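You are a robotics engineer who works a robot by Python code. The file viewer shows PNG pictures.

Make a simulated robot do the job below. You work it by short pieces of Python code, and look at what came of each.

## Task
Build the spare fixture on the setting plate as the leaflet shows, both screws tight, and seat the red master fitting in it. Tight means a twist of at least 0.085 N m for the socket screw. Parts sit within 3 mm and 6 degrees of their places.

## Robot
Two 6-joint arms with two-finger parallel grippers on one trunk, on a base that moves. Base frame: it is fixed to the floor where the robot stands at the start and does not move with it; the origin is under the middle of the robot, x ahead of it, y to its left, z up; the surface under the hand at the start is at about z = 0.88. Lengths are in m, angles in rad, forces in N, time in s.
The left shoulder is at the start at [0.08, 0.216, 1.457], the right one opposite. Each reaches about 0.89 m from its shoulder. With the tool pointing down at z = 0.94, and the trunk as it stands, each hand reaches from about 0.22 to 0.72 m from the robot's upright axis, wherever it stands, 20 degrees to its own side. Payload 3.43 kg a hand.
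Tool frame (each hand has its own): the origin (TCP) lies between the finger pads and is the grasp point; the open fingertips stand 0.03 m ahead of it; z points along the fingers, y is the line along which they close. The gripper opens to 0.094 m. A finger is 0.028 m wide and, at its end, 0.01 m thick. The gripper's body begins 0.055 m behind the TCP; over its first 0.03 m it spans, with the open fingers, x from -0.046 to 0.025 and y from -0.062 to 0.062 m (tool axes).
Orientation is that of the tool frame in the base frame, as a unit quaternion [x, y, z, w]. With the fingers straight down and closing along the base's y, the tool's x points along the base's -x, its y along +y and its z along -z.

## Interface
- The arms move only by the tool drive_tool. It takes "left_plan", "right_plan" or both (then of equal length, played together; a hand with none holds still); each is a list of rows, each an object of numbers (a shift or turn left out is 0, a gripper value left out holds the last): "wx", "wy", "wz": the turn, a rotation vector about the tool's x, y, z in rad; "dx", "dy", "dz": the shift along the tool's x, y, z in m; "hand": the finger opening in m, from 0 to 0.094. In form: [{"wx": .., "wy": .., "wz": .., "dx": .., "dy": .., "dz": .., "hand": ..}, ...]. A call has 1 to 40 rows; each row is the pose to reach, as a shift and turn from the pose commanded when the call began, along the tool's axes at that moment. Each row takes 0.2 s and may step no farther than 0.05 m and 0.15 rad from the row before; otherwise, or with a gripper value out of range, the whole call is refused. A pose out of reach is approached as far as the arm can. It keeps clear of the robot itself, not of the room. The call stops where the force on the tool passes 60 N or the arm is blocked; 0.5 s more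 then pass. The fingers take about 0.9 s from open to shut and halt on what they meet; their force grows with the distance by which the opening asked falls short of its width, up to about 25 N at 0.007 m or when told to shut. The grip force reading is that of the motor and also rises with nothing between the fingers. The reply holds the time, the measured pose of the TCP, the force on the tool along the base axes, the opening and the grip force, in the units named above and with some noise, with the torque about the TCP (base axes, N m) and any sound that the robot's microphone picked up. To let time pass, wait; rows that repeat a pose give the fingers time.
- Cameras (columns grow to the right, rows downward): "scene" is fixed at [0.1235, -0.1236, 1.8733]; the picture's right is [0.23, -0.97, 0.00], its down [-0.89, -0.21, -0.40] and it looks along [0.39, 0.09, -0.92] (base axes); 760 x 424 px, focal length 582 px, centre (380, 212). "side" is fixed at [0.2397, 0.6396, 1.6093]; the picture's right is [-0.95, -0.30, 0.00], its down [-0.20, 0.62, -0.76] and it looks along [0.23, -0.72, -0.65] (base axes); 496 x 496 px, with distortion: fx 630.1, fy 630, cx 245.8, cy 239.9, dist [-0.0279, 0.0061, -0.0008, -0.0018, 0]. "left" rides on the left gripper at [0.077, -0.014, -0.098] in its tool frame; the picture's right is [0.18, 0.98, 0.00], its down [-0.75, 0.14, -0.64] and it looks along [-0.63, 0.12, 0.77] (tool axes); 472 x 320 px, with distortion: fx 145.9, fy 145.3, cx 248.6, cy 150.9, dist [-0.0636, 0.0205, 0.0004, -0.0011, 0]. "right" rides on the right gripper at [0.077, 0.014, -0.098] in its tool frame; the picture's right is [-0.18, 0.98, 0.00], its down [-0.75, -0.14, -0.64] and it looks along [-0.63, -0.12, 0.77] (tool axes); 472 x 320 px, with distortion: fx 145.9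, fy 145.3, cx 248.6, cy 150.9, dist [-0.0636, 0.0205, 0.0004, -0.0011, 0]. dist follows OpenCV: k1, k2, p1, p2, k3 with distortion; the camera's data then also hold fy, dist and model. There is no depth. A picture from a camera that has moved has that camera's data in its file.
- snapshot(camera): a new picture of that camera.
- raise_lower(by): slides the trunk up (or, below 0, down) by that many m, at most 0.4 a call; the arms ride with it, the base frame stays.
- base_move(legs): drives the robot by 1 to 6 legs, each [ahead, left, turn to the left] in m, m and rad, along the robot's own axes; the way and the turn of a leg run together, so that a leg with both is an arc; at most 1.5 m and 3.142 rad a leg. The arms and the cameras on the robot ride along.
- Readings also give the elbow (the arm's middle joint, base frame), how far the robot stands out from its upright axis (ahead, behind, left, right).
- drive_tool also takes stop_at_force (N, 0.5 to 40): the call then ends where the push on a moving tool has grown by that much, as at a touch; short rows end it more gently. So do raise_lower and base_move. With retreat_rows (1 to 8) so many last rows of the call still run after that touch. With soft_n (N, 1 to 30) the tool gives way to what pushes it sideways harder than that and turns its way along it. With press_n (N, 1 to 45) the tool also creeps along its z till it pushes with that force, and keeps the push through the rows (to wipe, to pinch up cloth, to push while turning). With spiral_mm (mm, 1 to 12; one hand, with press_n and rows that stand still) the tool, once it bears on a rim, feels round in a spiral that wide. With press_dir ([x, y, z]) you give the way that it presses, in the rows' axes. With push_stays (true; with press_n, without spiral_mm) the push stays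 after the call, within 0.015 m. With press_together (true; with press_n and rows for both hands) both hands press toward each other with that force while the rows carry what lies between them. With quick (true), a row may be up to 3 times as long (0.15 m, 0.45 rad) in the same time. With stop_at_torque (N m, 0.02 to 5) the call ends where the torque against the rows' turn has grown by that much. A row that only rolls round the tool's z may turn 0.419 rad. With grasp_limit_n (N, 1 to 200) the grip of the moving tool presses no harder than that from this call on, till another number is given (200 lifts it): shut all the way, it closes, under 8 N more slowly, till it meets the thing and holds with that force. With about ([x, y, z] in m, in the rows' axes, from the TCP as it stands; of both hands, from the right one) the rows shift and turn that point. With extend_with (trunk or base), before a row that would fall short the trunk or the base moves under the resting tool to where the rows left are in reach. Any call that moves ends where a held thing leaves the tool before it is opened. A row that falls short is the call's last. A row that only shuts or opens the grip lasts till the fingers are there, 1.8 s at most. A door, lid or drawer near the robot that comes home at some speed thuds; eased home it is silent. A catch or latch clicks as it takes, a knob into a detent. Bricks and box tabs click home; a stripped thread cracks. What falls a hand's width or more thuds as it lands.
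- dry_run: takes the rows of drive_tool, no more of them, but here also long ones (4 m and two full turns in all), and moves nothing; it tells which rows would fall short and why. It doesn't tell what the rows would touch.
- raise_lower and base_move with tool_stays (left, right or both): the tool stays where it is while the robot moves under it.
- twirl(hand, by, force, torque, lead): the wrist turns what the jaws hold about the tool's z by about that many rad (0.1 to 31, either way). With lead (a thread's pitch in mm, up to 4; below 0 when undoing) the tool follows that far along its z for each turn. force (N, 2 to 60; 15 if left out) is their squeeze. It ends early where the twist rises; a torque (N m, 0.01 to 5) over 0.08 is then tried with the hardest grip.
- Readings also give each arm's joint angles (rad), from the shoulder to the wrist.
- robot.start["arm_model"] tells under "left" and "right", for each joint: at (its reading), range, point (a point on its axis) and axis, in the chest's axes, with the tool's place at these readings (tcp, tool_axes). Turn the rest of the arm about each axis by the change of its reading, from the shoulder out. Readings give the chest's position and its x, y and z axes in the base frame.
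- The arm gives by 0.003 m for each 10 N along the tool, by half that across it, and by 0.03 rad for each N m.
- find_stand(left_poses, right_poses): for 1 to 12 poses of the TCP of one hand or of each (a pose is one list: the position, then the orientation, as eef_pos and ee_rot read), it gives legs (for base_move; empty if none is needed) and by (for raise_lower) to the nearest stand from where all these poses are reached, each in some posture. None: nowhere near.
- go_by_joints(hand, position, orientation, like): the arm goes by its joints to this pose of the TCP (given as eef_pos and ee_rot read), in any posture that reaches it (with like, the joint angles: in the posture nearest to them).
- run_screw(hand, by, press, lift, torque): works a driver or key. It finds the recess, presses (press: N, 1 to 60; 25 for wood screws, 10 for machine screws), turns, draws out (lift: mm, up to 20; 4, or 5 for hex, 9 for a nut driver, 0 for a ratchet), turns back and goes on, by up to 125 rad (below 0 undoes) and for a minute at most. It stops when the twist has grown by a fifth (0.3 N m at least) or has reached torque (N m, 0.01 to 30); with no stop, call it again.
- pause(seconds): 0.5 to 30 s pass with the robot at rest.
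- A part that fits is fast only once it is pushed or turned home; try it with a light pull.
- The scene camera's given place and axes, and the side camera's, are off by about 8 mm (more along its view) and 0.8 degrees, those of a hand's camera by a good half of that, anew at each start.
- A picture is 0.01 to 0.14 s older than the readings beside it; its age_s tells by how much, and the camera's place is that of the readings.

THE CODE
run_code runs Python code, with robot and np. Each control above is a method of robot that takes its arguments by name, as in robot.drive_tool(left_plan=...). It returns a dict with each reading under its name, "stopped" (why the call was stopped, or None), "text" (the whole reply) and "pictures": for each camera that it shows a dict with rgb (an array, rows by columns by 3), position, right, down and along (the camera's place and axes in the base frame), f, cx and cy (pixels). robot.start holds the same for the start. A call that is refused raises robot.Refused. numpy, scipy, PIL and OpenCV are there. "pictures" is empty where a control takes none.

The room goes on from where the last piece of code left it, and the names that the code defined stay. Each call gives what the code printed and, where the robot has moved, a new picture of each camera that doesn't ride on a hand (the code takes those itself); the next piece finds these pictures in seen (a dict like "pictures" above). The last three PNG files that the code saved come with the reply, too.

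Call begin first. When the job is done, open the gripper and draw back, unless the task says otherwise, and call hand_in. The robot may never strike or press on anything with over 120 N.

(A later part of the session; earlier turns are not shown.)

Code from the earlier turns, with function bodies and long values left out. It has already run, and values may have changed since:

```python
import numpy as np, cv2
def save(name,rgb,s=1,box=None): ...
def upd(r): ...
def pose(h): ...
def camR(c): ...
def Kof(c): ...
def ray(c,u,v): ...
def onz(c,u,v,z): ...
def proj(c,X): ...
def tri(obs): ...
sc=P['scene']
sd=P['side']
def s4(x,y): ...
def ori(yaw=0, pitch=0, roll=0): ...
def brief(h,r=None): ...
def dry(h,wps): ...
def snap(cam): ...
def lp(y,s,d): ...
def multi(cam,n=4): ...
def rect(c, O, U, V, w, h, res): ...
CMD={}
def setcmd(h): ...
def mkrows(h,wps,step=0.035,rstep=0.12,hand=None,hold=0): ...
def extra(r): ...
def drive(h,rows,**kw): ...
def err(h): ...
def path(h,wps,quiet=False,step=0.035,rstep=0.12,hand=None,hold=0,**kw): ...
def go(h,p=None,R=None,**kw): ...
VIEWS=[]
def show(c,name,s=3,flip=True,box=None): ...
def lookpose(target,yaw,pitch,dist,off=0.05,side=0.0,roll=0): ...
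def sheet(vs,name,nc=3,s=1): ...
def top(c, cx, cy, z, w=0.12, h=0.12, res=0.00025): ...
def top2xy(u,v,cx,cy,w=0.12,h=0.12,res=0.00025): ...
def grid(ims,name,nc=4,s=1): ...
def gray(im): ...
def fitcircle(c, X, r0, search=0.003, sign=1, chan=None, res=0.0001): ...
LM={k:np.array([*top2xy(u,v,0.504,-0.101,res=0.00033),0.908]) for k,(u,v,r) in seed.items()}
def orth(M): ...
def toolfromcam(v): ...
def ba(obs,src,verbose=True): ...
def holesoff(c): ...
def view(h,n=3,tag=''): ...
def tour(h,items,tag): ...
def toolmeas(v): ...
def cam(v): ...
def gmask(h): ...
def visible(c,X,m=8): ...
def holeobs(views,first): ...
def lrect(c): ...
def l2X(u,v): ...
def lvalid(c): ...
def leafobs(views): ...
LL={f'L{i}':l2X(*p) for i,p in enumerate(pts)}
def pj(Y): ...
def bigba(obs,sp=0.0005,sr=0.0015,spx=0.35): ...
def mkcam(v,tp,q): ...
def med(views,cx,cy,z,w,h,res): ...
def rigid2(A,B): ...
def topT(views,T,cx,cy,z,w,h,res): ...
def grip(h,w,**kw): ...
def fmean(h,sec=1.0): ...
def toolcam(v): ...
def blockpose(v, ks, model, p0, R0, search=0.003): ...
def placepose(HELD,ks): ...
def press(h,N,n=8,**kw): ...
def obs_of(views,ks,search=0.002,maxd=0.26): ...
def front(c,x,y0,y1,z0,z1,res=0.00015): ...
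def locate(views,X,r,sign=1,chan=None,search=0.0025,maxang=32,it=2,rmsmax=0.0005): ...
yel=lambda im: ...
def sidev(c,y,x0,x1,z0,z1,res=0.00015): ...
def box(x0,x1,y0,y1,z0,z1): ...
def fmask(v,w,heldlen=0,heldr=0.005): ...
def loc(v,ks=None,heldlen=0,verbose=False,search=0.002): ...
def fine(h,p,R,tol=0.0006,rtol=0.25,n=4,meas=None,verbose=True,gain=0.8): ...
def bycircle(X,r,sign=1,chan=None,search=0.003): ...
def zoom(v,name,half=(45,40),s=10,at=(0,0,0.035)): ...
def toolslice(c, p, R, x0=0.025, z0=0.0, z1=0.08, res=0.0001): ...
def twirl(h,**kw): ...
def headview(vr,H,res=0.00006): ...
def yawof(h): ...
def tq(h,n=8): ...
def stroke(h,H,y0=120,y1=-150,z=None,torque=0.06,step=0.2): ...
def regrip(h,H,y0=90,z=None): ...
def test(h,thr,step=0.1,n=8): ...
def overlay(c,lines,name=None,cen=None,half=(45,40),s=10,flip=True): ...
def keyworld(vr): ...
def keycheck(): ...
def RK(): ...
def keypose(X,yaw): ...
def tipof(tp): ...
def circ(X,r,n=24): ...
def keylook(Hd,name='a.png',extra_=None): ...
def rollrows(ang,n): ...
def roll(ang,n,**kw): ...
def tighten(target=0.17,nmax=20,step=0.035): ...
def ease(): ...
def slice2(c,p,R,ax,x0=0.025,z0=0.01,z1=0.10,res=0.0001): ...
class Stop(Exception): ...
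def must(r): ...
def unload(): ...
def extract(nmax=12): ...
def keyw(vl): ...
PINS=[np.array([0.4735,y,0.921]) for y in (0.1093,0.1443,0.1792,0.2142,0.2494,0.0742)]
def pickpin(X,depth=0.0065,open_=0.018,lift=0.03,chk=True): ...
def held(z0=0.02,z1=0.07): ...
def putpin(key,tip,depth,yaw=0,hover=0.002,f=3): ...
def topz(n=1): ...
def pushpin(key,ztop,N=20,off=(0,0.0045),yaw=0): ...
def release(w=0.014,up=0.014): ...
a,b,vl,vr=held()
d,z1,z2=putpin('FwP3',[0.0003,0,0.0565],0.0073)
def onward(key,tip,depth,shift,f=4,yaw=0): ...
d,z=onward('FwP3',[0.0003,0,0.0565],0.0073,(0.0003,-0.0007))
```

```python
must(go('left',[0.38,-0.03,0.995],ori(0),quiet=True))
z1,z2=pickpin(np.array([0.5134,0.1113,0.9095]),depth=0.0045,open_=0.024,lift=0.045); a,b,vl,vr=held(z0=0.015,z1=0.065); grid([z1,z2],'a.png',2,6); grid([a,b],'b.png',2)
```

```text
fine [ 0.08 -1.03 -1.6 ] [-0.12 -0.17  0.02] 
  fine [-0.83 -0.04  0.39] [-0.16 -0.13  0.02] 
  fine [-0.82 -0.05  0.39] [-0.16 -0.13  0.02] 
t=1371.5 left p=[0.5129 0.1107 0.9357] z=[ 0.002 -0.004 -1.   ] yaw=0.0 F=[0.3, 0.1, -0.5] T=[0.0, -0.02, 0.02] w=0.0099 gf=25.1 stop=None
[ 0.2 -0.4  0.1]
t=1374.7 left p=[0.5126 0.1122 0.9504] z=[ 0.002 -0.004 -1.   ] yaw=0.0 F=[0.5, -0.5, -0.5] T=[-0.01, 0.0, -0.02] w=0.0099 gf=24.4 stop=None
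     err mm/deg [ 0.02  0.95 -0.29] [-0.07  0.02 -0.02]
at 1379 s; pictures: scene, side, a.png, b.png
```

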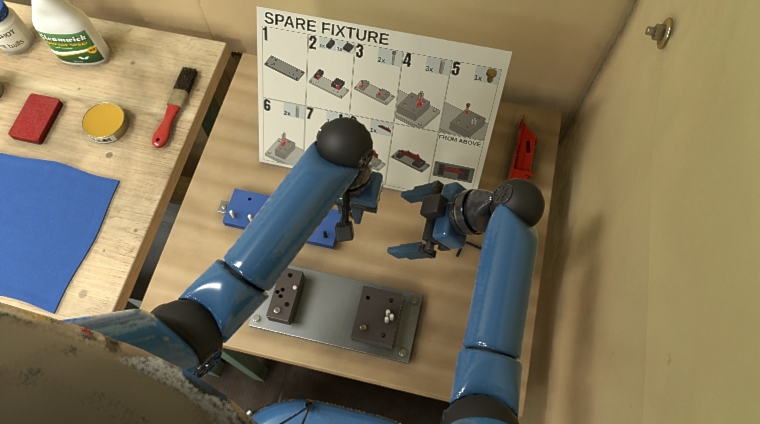

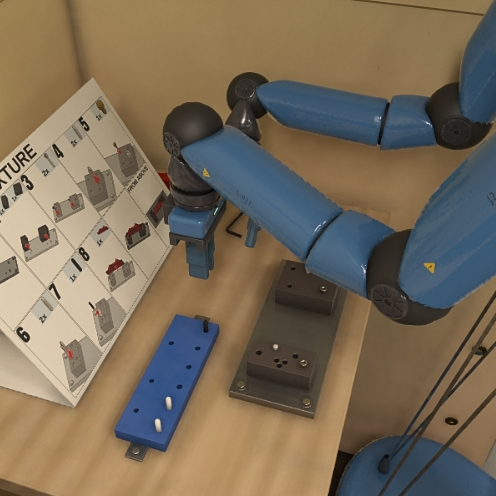

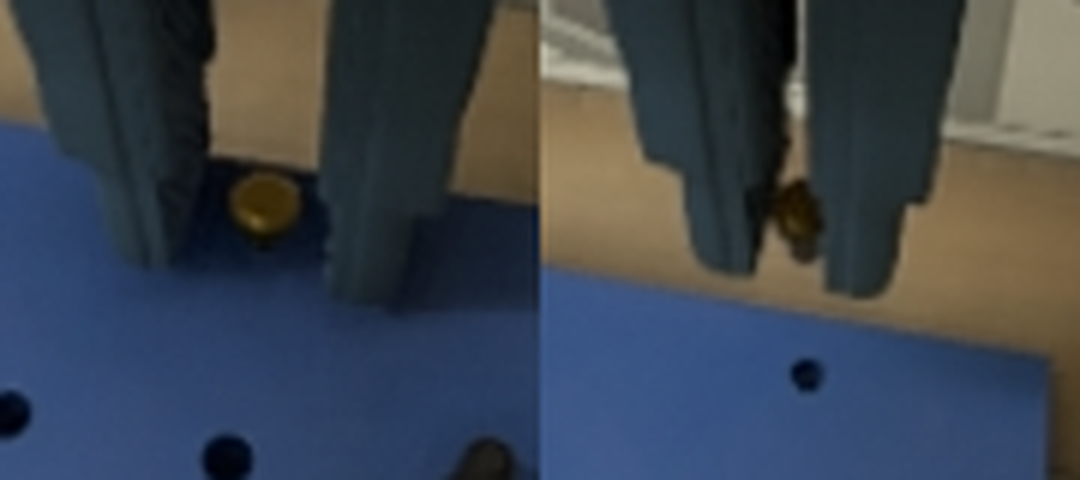

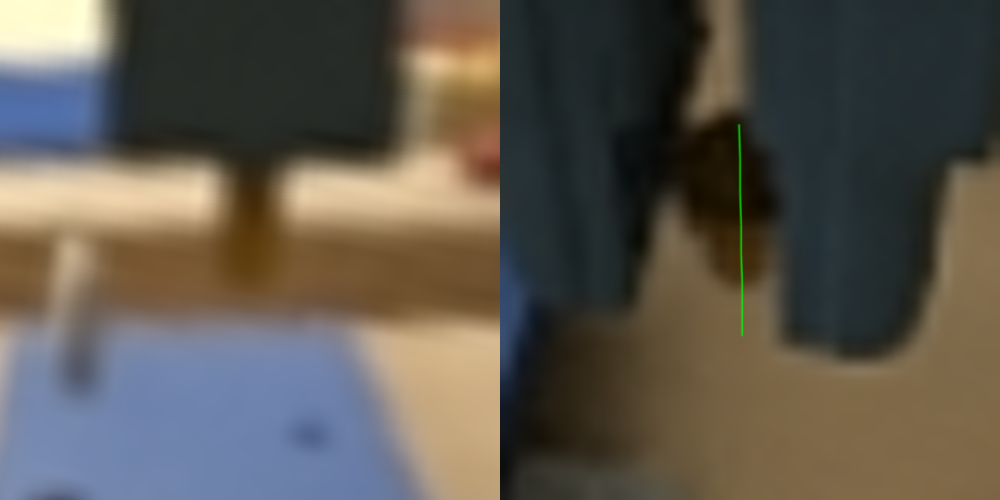

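```python
d,z1,z2=putpin('FwA',[0.0003,0,0.0435],0.016); grid([z1,z2],'a.png',2,7)
```

```text
fine [0.73 0.14 3.76] [0.19 0.06 0.09] 7
  fine [ 1.07  0.2  -0.14] [0.19 0.14 0.1 ] 6
  fine [ 0.1   0.06 -0.19] [-0.38  0.03  0.08] 6
  fine [ 0.24 -0.22  0.41] [0.12 0.12 0.03] 6
  >> ["stopped in row 19 (left hand): the force on the tool changed by as much as was asked; the commanded pose now lies on the row's line, as far along as the tool got"]
t=1388.7 left p=[ 0.3741 -0.0301  0.9549] z=[-0.002  0.002 -1.   ] yaw=0.0 F=[0.2, 1.4, 0.3] T=[0.01, 0.05, 0.02] w=0.0099 gf=25.0 stop=stopped in row 19 (left hand): the force on the tool changed by as much as was asked; the commanded pose now lies on the row's line, as far along as the tool got
     err mm/deg [0. 0. 0.] [0. 0. 0.]
tip-hole [ -0.31   0.37 -12.94] [0.4 0.  0.8]
at 1390 s; pictures: scene, side, a.png
```

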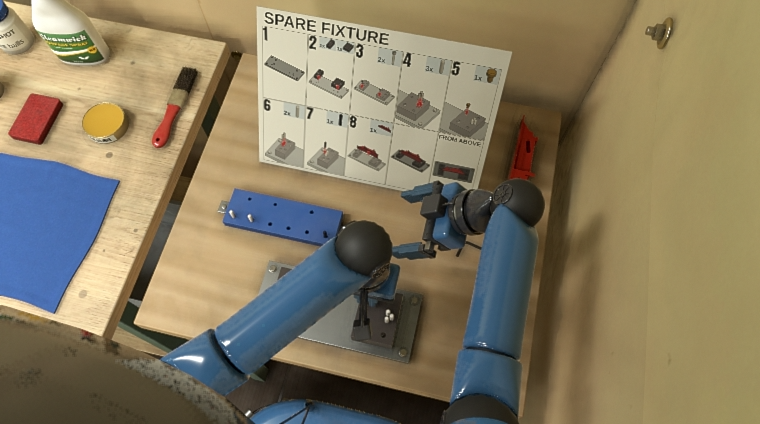

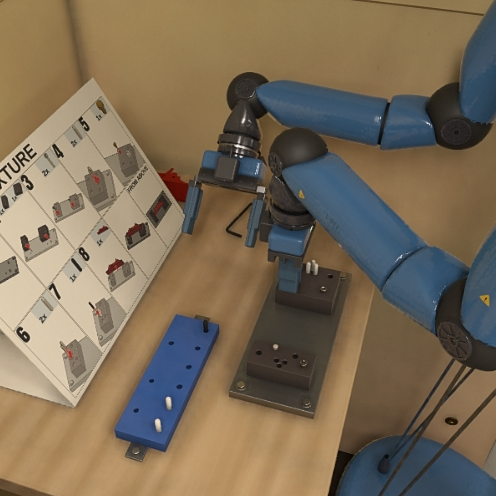

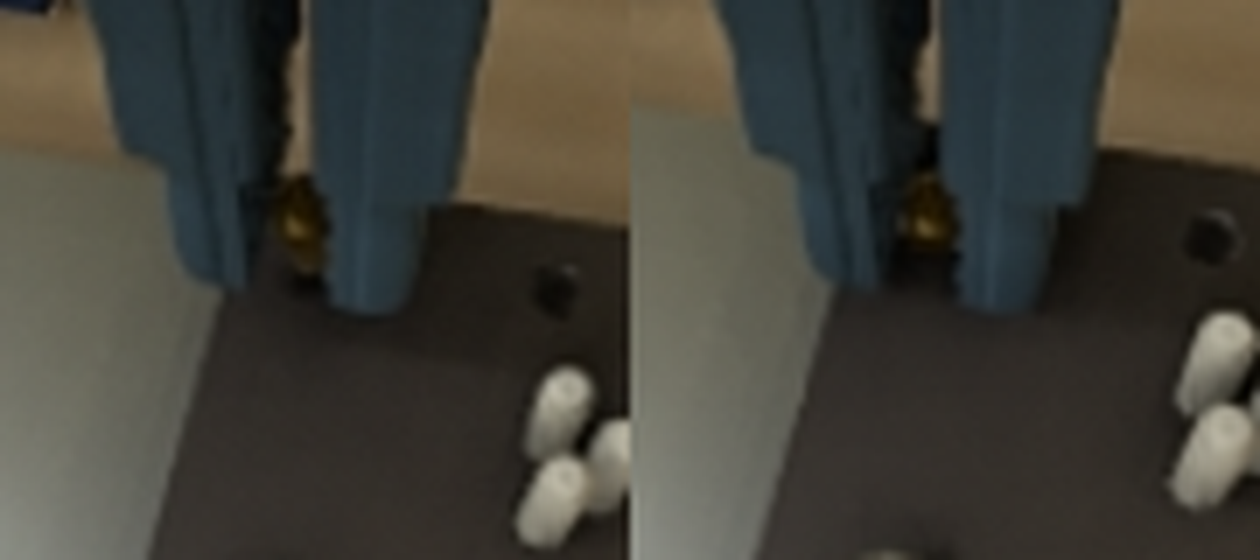

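```python
release(w=0.018)
h=pushpin('FwA',0.006,N=15)
must(go('left',[0.40,0.0,0.995],ori(0),quiet=True))
z1,z2=pickpin(PINS[3],depth=0.006); a,b,vl,vr=held(); grid([z1,z2],'a.png',2,6); grid([a,b],'b.png',2)
```

```text
t=1390.9 left p=[ 0.3741 -0.0303  0.9546] z=[ 0.006  0.004 -1.   ] yaw=-0.0 F=[0.3, 0.8, 0.1] T=[0.01, -0.04, 0.0] w=0.0183 gf=0.0 stop=None
t=1393.6 left p=[ 0.3747 -0.0268  0.9715] z=[ 0.008  0.004 -1.   ] yaw=-0.0 F=[0.0, -0.3, -0.1] T=[0.01, -0.02, 0.0] w=0.0002 gf=19.1 stop=None
  >> ["stopped in row 6 (left hand): the force on the tool changed by as much as was asked; the commanded pose now lies on the row's line, as far along as the tool got"]
t=1397.0 left p=[ 0.3728 -0.0259  0.9597] z=[-0.    -0.006 -1.   ] yaw=-0.6 F=[-0.4, 0.1, 1.1] T=[0.04, 0.01, -0.03] w=0.0002 gf=20.1 stop=stopped in row 6 (left hand): the force on the tool changed by as much as was asked; the commanded pose now lies on the row's line, as far along as the tool got
     err mm/deg [0. 0. 0.] [0. 0. 0.]
t=1397.7 left p=[ 0.3728 -0.0256  0.9596] z=[-0.    -0.006 -1.   ] yaw=-0.6 F=[-0.5, -0.5, 3.4] T=[-0.02, -0.01, -0.03] w=0.0002 gf=19.7 stop=None
t=1401.2 left p=[ 0.3728 -0.0256  0.9595] z=[ 0.004 -0.008 -1.   ] yaw=-0.6 F=[-1.3, 1.8, 15.1] T=[0.0, 0.06, -0.02] w=0.0002 gf=18.6 stop=None
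top height at 3 N 5.43  at 15 5.3
  fine [ 0.58 -0.07 -0.18] [ 0.04 -0.05  0.01] 
t=1410.8 left p=[0.4744 0.2131 0.944 ] z=[ 0.  0. -1.] yaw=0.0 F=[0.1, 0.6, 0.3] T=[0.03, 0.01, -0.04] w=0.0052 gf=25.4 stop=None
[-0.2 -0.3  0.2]
t=1414.0 left p=[0.4741 0.2147 0.9593] z=[ 0.  0. -1.] yaw=0.0 F=[0.0, 0.0, 0.3] T=[-0.04, 0.01, -0.03] w=0.0052 gf=24.8 stop=None
     err mm/deg [ 0.02  0.57 -0.82] [-0.04  0.05 -0.01]
at 1419 s; pictures: scene, side, a.png, b.png
```

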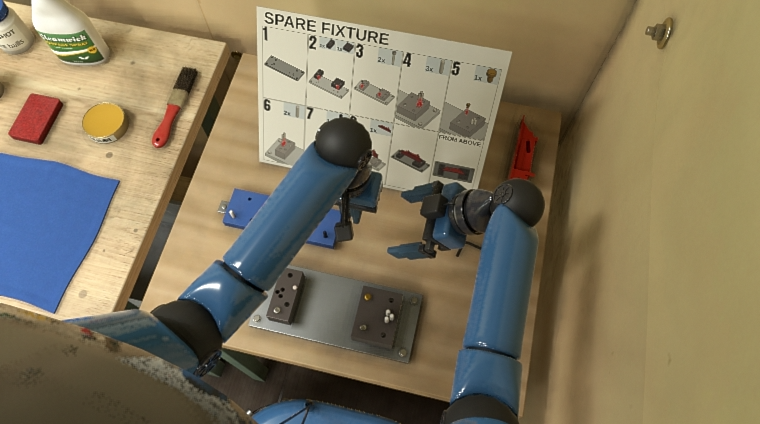

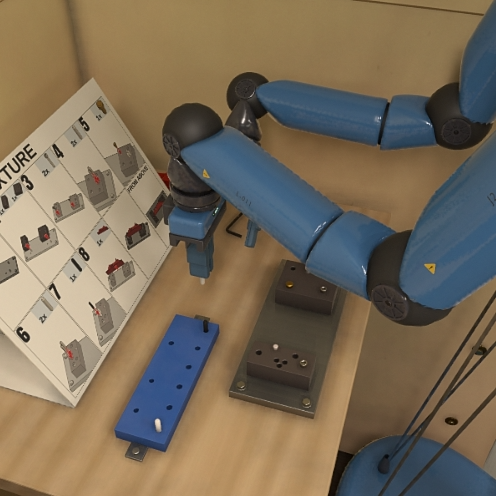

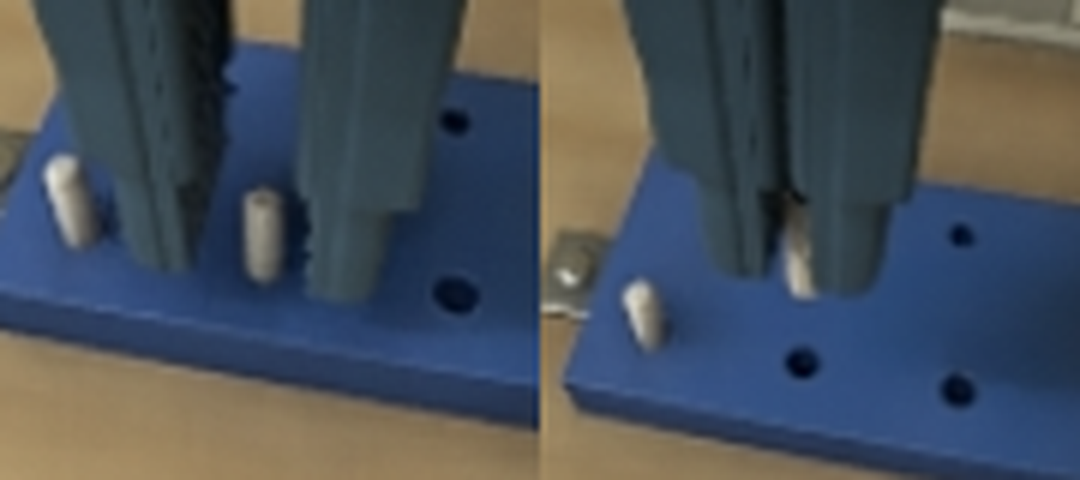

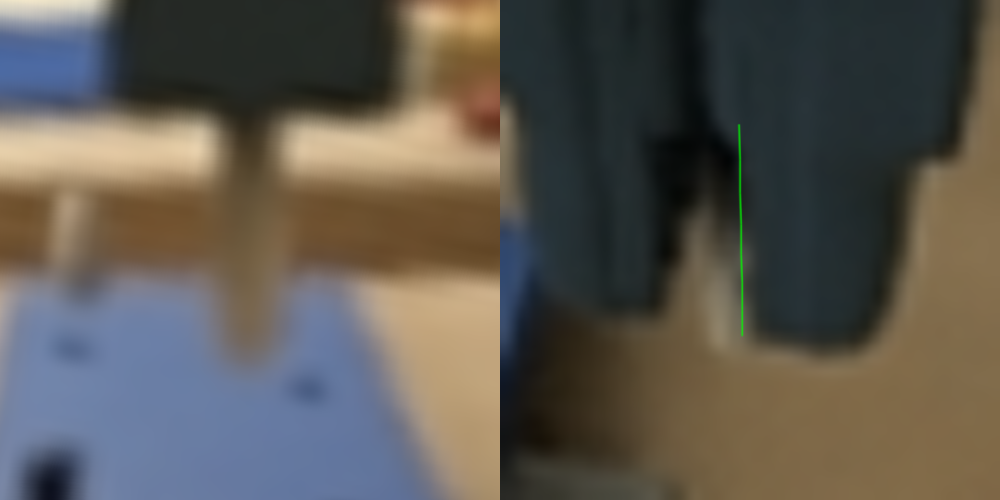

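```python
d,z1,z2=putpin('FnP2',[0.0005,0.0003,0.056],0.017); grid([z1,z2],'c.png',2,7)
if d[2]<-12:
    release(); h=pushpin('FnP2',0.019,N=12)
    must(go('left',[0.40,0.14,0.995],ori(0),quiet=True))
    z1,z2=pickpin(PINS[4],depth=0.006); a,b,vl,vr=held(); grid([z1,z2],'a.png',2,6); grid([a,b],'b.png',2)
```

```text
fine [ 1.42 -0.26  2.64] [-0.26  0.03  0.05] 4
  fine [-0.45  0.15  0.5 ] [0.16 0.13 0.03] 4
  fine [-0.45  0.22  0.6 ] [0.16 0.13 0.03] 4
  fine [0.77 0.48 0.35] [0.15 0.14 0.02] 4
  fine [ 0.33  0.27 -0.23] [0.15 0.08 0.04] 4
  >> ["stopped in row 19 (left hand): the force on the tool changed by as much as was asked; the commanded pose now lies on the row's line, as far along as the tool got"]
t=1429.6 left p=[0.3537 0.1133 0.9662] z=[-0.002 -0.004 -1.   ] yaw=-0.0 F=[0.1, 0.2, 1.3] T=[0.04, -0.04, 0.0] w=0.0051 gf=25.0 stop=stopped in row 19 (left hand): the force on the tool changed by as much as was asked; the commanded pose now lies on the row's line, as far along as the tool got
     err mm/deg [0. 0. 0.] [0. 0. 0.]
tip-hole [ -0.68  -0.33 -14.98] [2.5 0.7 1.2]
t=1431.8 left p=[0.3535 0.1143 0.9668] z=[ 0.002 -0.004 -1.   ] yaw=0.1 F=[0.3, 0.7, 0.8] T=[-0.05, 0.0, 0.01] w=0.0142 gf=0.0 stop=None
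t=1434.5 left p=[0.3552 0.1187 0.9807] z=[ 0.002  0.006 -1.   ] yaw=-0.1 F=[-0.2, -0.5, 0.7] T=[0.02, -0.02, -0.02] w=0.0001 gf=19.0 stop=None
  >> ["stopped in row 8 (left hand): the force on the tool changed by as much as was asked; the commanded pose now lies on the row's line, as far along as the tool got"]
t=1438.3 left p=[0.3547 0.1192 0.9734] z=[-0.004 -0.002 -1.   ] yaw=0.1 F=[-0.8, 0.3, 0.5] T=[-0.04, -0.02, 0.02] w=0.0001 gf=19.0 stop=stopped in row 8 (left hand): the force on the tool changed by as much as was asked; the commanded pose now lies on the row's line, as far along as the tool got
     err mm/deg [0. 0. 0.] [0. 0. 0.]
t=1439.0 left p=[0.3542 0.1191 0.9733] z=[-0.004 -0.002 -1.   ] yaw=0.1 F=[0.5, 0.7, 3.9] T=[0.03, 0.02, 0.01] w=0.0001 gf=18.5 stop=None
t=1442.5 left p=[0.3543 0.1188 0.9732] z=[-0.002 -0.002 -1.   ] yaw=-0.0 F=[0.6, 2.5, 10.6] T=[0.03, -0.01, 0.02] w=0.0001 gf=18.2 stop=None
top height at 3 N 18.39  at 12 18.18
  fine [ 0.08 -0.01  0.37] [ 0.06 -0.13 -0.01] 
t=1451.8 left p=[0.4737 0.2494 0.9449] z=[ 0.002  0.    -1.   ] yaw=0.0 F=[0.4, 0.4, 0.0] T=[-0.04, 0.02, 0.01] w=0.0052 gf=25.1 stop=None
[ 0.1 -0.6  0.4]
t=1455.0 left p=[0.4752 0.2484 0.9616] z=[ 0.002  0.    -1.   ] yaw=0.0 F=[0.4, -0.1, -0.1] T=[-0.01, -0.02, -0.02] w=0.0052 gf=25.2 stop=None
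     err mm/deg [ 1.62 -0.99  0.93] [-0.06  0.02  0.01]
at 1460 s; pictures: scene, side, c.png, a.png, b.png
```

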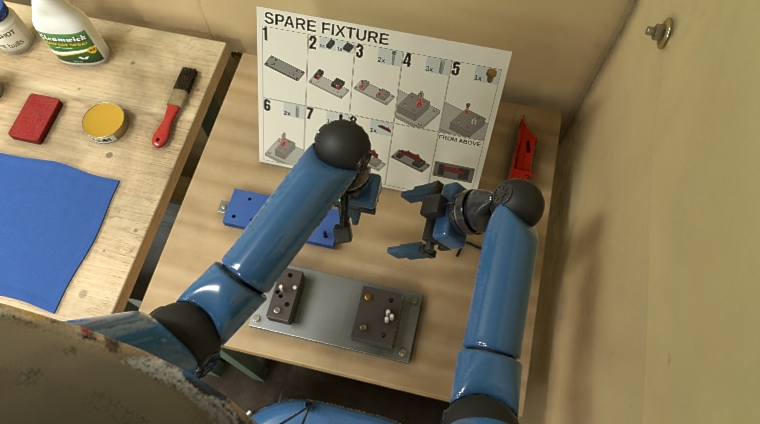

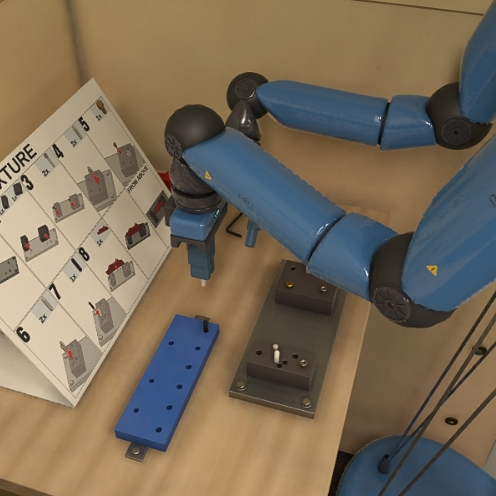

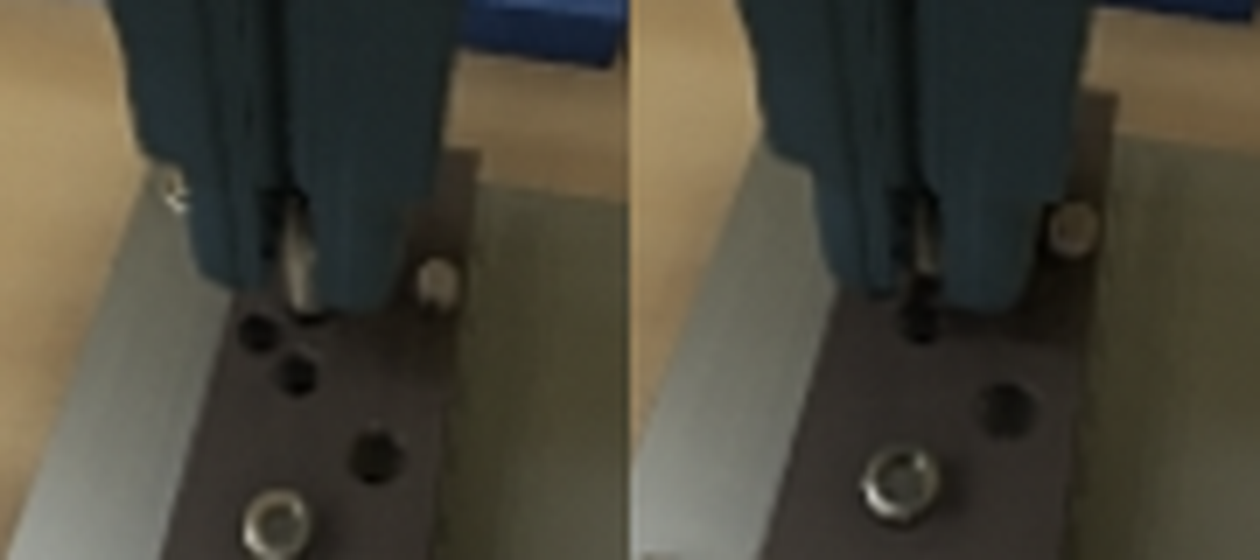

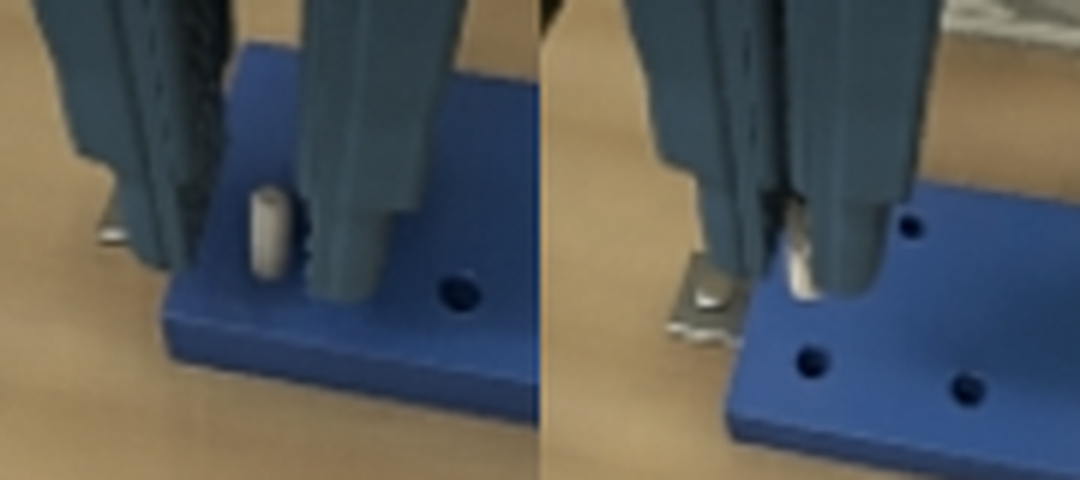

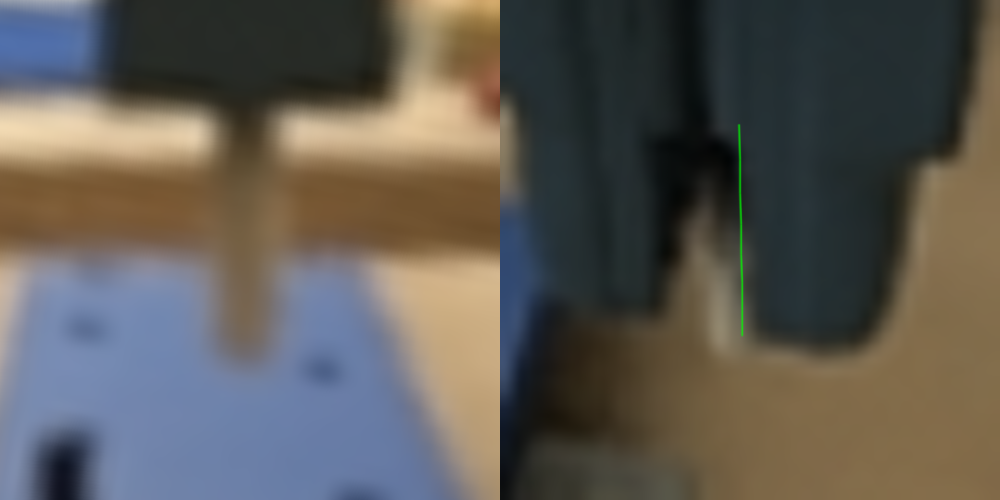

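```python
d,z1,z2=putpin('FnP1',[0.0003,0.0002,0.056],0.007); grid([z1,z2],'c.png',2,7)
if d[2]<-4.5:
    release(); h=pushpin('FnP1',0.024,N=12,off=(-0.006,0.0045))
    must(go('left',[0.40,0.10,0.995],ori(0),quiet=True))
    z1,z2=pickpin(PINS[5],depth=0.006); a,b,vl,vr=held(); grid([z1,z2],'a.png',2,6); grid([a,b],'b.png',2)
```

```text
fine [0.05 1.64 3.73] [ 0.   -0.1   0.05] 2
  fine [-0.15 -0.47 -0.03] [ 0.01 -0.17  0.06] 3
  fine [-0.22 -0.49 -0.02] [ 0.02 -0.17  0.06] 3
  fine [-0.24 -0.24  0.14] [ 0.01 -0.16  0.06] 3
tip-hole [ 0.13 -0.23 -7.23] [ 0.3  0.1 -0.6]
t=1470.2 left p=[0.3435 0.1138 0.9746] z=[-0.004 -0.002 -1.   ] yaw=-0.0 F=[-0.1, -0.2, -0.3] T=[0.03, -0.01, -0.03] w=0.0141 gf=0.1 stop=None
t=1472.9 left p=[0.3355 0.1201 0.9874] z=[ 0.004 -0.    -1.   ] yaw=-0.6 F=[0.0, 0.1, -0.1] T=[0.02, 0.02, -0.01] w=0.0 gf=18.2 stop=None
  >> ["stopped in row 13 (left hand): the force on the tool changed by as much as was asked; the commanded pose now lies on the row's line, as far along as the tool got"]
t=1477.7 left p=[0.3379 0.1186 0.9736] z=[-0.004  0.004 -1.   ] yaw=0.2 F=[0.2, 0.6, 0.4] T=[-0.01, -0.03, 0.01] w=0.0 gf=19.1 stop=stopped in row 13 (left hand): the force on the tool changed by as much as was asked; the commanded pose now lies on the row's line, as far along as the tool got
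     err mm/deg [0. 0. 0.] [0. 0. 0.]
t=1478.5 left p=[0.3378 0.1184 0.9736] z=[-0.004  0.004 -1.   ] yaw=0.2 F=[-0.8, 0.6, 3.9] T=[-0.03, 0.0, 0.02] w=0.0 gf=18.8 stop=None
t=1481.9 left p=[0.3377 0.1182 0.9733] z=[ 0.006  0.002 -1.   ] yaw=0.3 F=[0.4, 1.0, 11.6] T=[-0.04, -0.05, 0.0] w=0.0 gf=18.6 stop=None
top height at 3 N 18.38  at 12 18.29
  fine [-0.85 -0.31  1.66] [ 0.29 -0.38 -0.27] 
  fine [ 0.19  0.83 -0.93] [-0.31 -0.    0.11] 
  fine [-0.18  0.69 -0.23] [0.21 0.1  0.03] 
t=1492.8 left p=[0.4717 0.0749 0.9445] z=[-0.002  0.004 -1.   ] yaw=0.0 F=[-0.1, 0.4, 0.5] T=[-0.03, 0.03, 0.04] w=0.005 gf=24.5 stop=None
[ 0.7 -0.5  0.8]
t=1496.1 left p=[0.4714 0.0744 0.961 ] z=[-0.004  0.004 -1.   ] yaw=0.0 F=[0.6, 0.2, 0.4] T=[-0.01, 0.0, 0.0] w=0.005 gf=24.7 stop=None
     err mm/deg [-1.92 -0.49  0.93] [ 0.02  0.13 -0.03]
at 1500 s; pictures: scene, side, c.png, a.png, b.png
```

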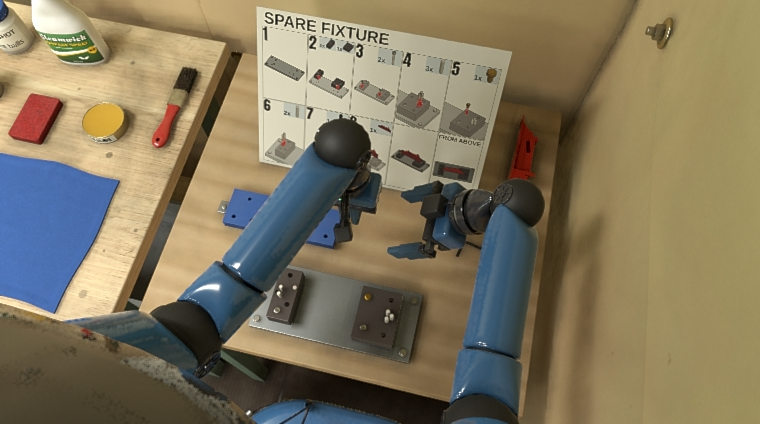

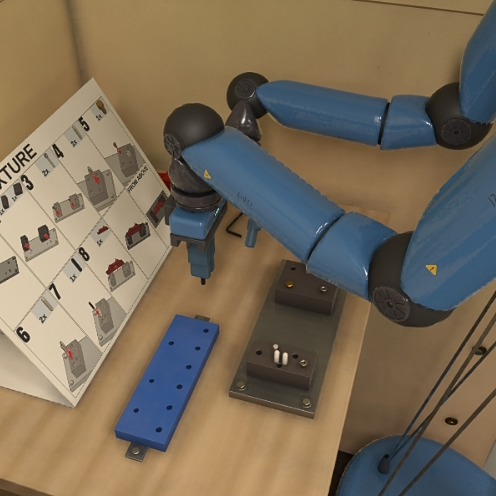

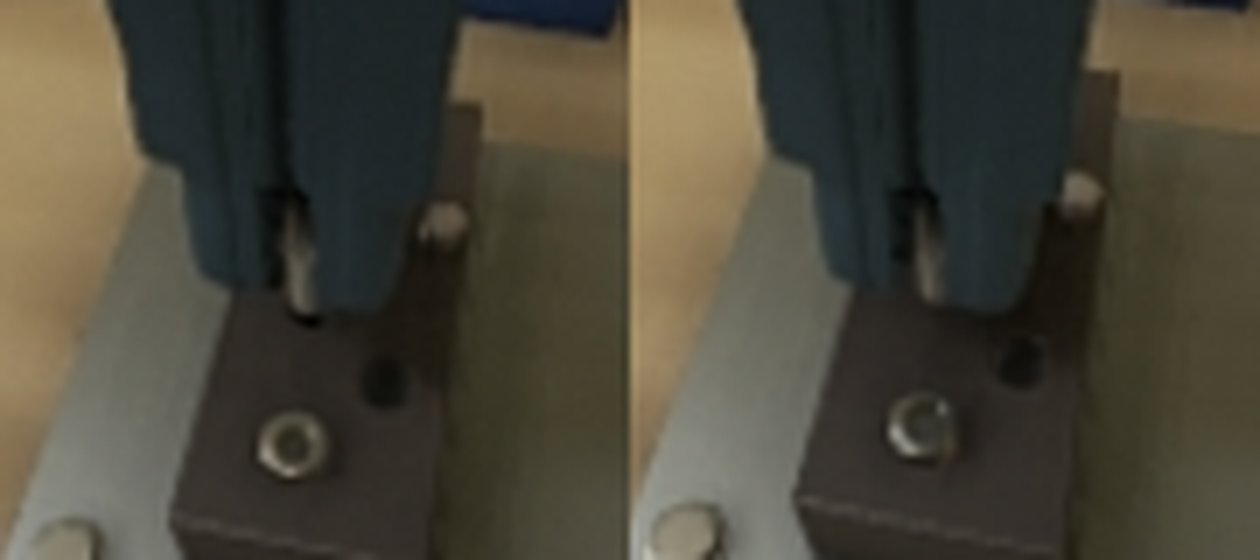

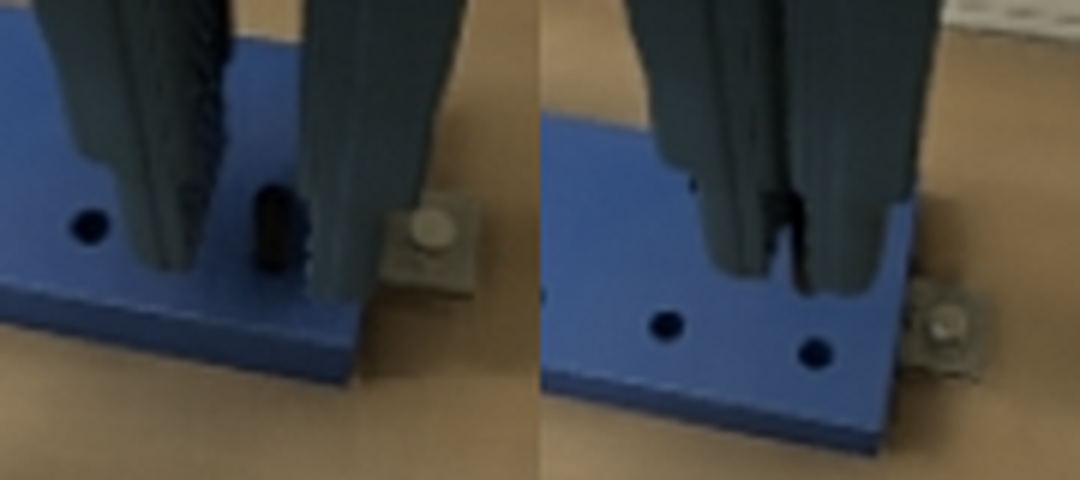

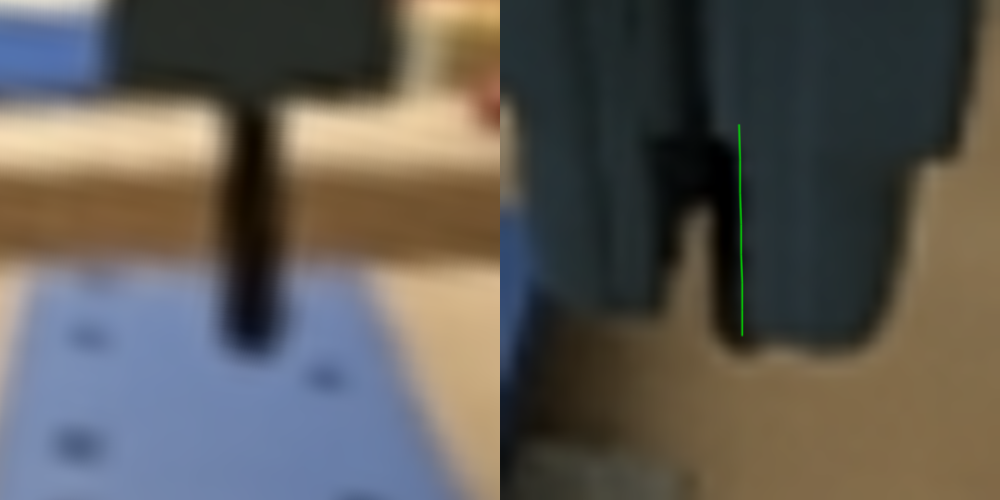

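```python
d,z1,z2=putpin('FnP3',[0.0,0.0002,0.056],0.007); grid([z1,z2],'c.png',2,7)
if d[2]<-4.5:
    release(); h=pushpin('FnP3',0.024,N=15,off=(0,0.007))
```

```text
fine [-0.18 -0.21  3.3 ] [-0.24  0.04  0.13] 3
  fine [ 0.89 -0.01 -0.02] [-0.28  0.03  0.14] 3
  fine [-0.11  0.36 -0.31] [ 0.24  0.17 -0.38] 3
  fine [-0.57 -0.4   0.55] [ 0.43 -0.34  0.16] 3
  fine [-0.11 -0.21 -0.1 ] [-0.23 -0.02  0.12] 2
tip-hole [-0.35  0.3  -6.2 ] [ 2.3 -1.1  0.1]
t=1510.5 left p=[0.3473 0.1233 0.9746] z=[-0.    -0.002 -1.   ] yaw=-0.2 F=[-0.2, -0.7, 0.7] T=[-0.04, 0.0, -0.03] w=0.0142 gf=0.0 stop=None
t=1513.1 left p=[0.3492 0.127  0.9872] z=[ 0.     0.006 -1.   ] yaw=-0.2 F=[-1.0, 0.9, -0.8] T=[-0.01, 0.01, 0.04] w=0.0003 gf=18.6 stop=None
  >> ["stopped in row 13 (left hand): the force on the tool changed by as much as was asked; the commanded pose now lies on the row's line, as far along as the tool got"]
t=1518.0 left p=[0.3474 0.1283 0.9718] z=[ 0.002 -0.004 -1.   ] yaw=-0.2 F=[-0.5, 0.4, 1.1] T=[-0.03, -0.02, -0.03] w=0.0003 gf=18.3 stop=stopped in row 13 (left hand): the force on the tool changed by as much as was asked; the commanded pose now lies on the row's line, as far along as the tool got
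     err mm/deg [0. 0. 0.] [0. 0. 0.]
t=1518.7 left p=[0.3474 0.1283 0.9717] z=[ 0.002 -0.004 -1.   ] yaw=-0.2 F=[0.8, 0.4, 2.9] T=[0.0, 0.01, 0.04] w=0.0003 gf=17.9 stop=None
t=1522.2 left p=[0.3468 0.128  0.9725] z=[ 0.002 -0.006 -1.   ] yaw=-0.1 F=[-0.9, 1.9, 16.1] T=[-0.07, 0.02, 0.0] w=0.0003 gf=18.2 stop=None
top height at 3 N 17.85  at 15 17.72
at 1524 s; pictures: scene, side, c.png
```

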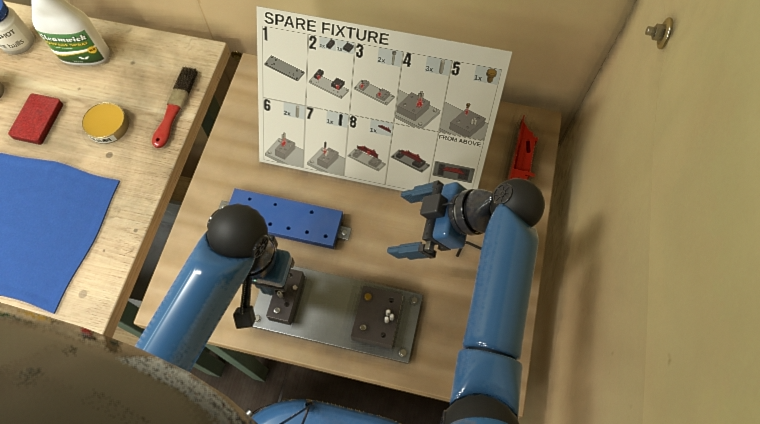

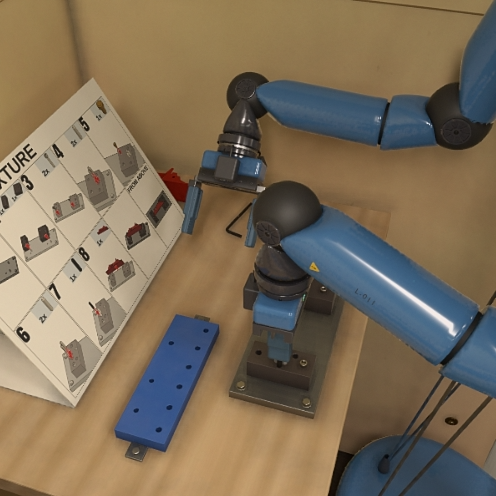

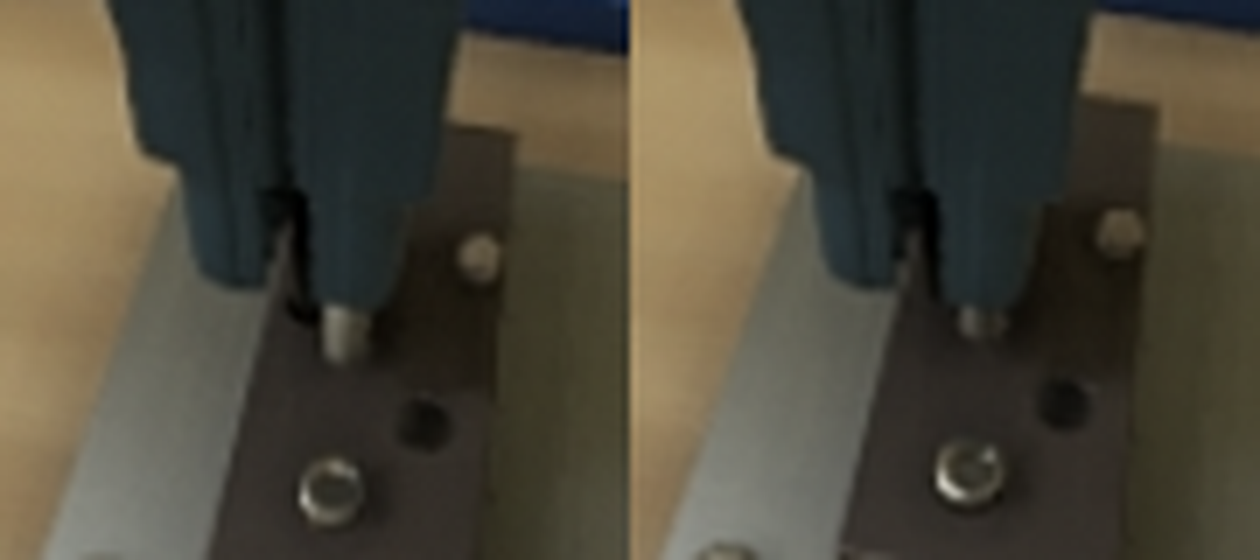

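```python
must(go('left',[0.39,0.10,0.995],ori(0),hand=0.094,quiet=True))
must(go('left',[0.385,0.04,0.985],ori(0),quiet=True))
vfix=view('left',5); loc(vfix,verbose=True); show(vfix,'a.png')
must(go('left',[0.46,0.25,1.03],ori(0,5),quiet=True))
def fl(u,v): return 471-(u/3-1/3),319-(v/3-1/3)
vf=VIEWS[0]; cf=cam(vf)
def bearing(c,uv): w=ray(c,*uv); return c['position'][:2],w[:2]/np.linalg.norm(w[:2])
def xline(a,b): t=np.linalg.solve(np.c_[a[1],-b[1]],b[0]-a[0]); return a[0]+t[0]*a[1]
for uv in((732,440),(742,560)):
    print('corner',xline(bearing(cf,fl(*uv)),bearing(sc,(590,85))),xline(bearing(cf,fl(*uv)),bearing(sd,(222/3,110/3))))
print('table far right',onz(cf,*fl(713,600),0.88),'edge',onz(cf,*fl(948,955),0.88))
print('stand',onz(cf,*fl(538,655),0.88),onz(cf,*fl(458,950),0.88))
print({k:np.round(v,4) for k,v in LL.items() if k in('L4','L21','L24','L20')})
```

```text
loc ['FnD1', 'FwD1', 'FwD2'] rms 0.23 d [ 0.47  0.78 -0.08]
corner [ 0.549  -0.2622] [ 0.8988 -0.3644]
corner [ 0.5436 -0.2604] [ 0.8975 -0.3625]
table far right [ 0.8364 -0.3165  0.88  ] edge [ 0.5751 -0.3173  0.88  ]
stand [ 0.7944 -0.1763  0.88  ] [ 0.6083 -0.1773  0.88  ]
{'L4': array([ 0.7239, -0.1678,  1.0968]), 'L20': array([ 0.6357, -0.1031,  0.947 ]), 'L21': array([ 0.6288, -0.1531,  0.9361]), 'L24': array([ 0.6595, -0.1652,  0.9868])}
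at 1529 s; pictures: scene, side, a.png
```

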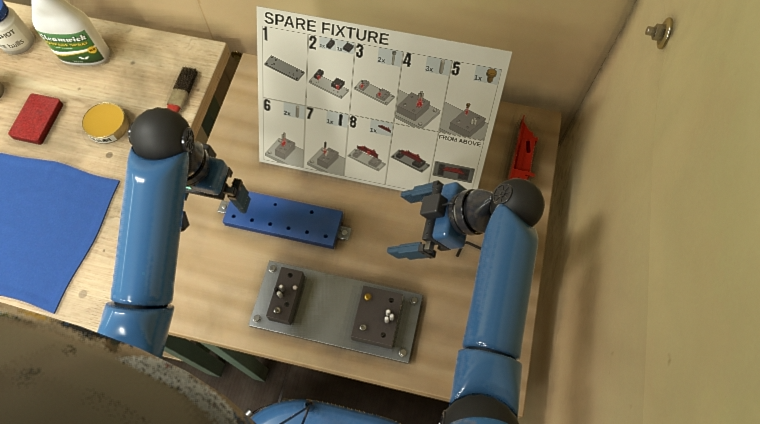

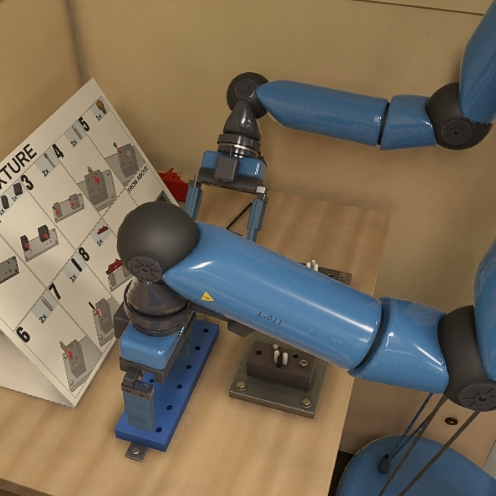

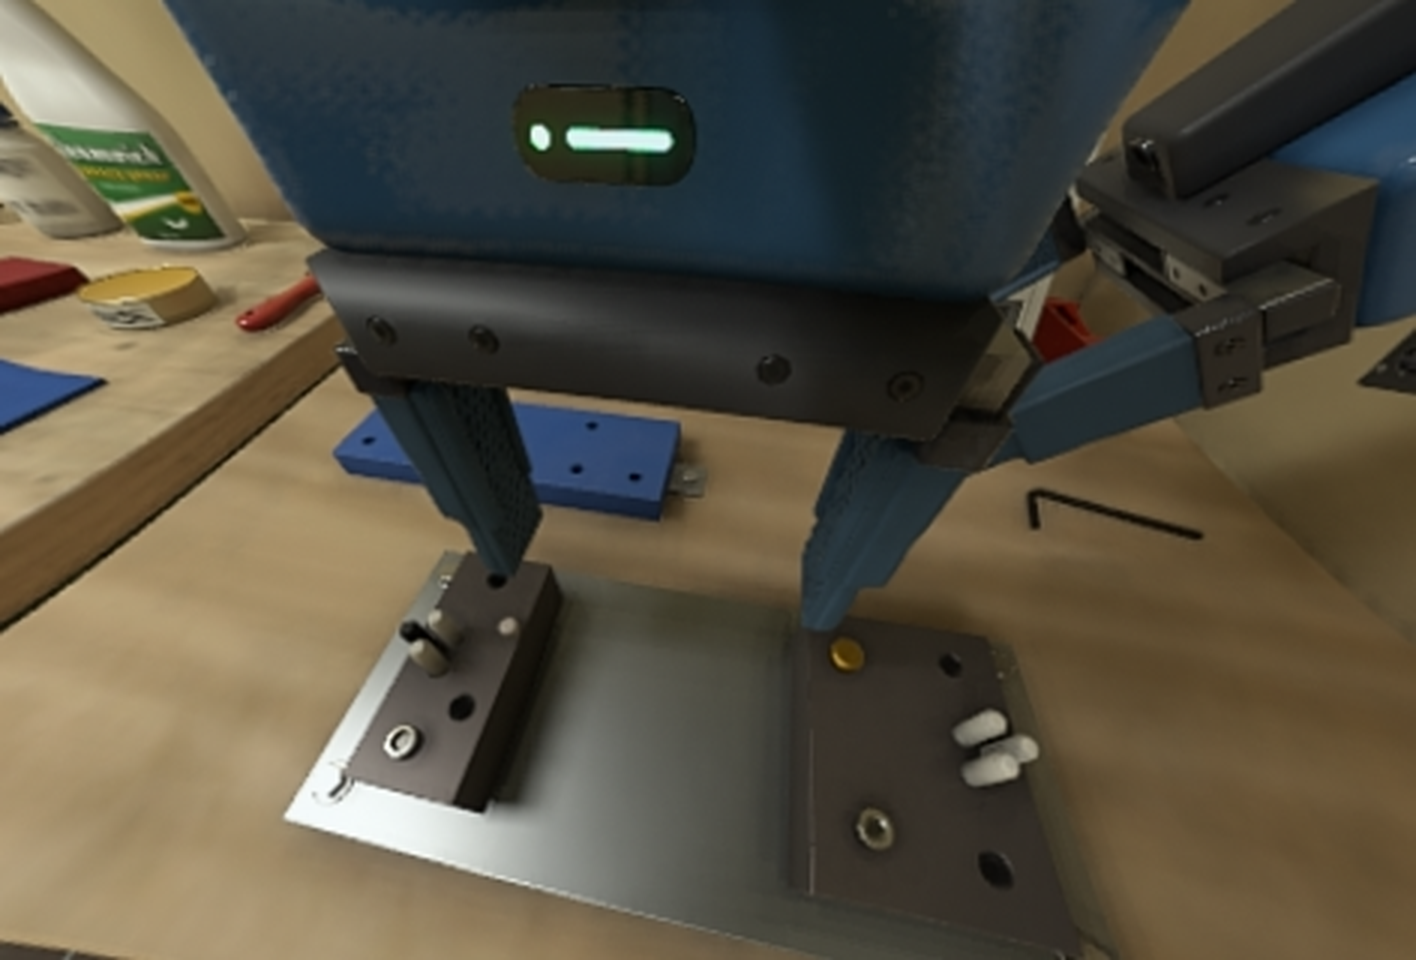

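```python
s1=robot.snapshot(camera='scene'); s2=robot.snapshot(camera='side')
from PIL import Image
Image.fromarray(s1['pictures']['scene']['rgb']).resize((1520,848),Image.LANCZOS).save('scene.png')
Image.fromarray(s2['pictures']['side']['rgb']).resize((992,992),Image.LANCZOS).save('side.png')
```

```text
at 1529 s; pictures: scene.png, side.png
```

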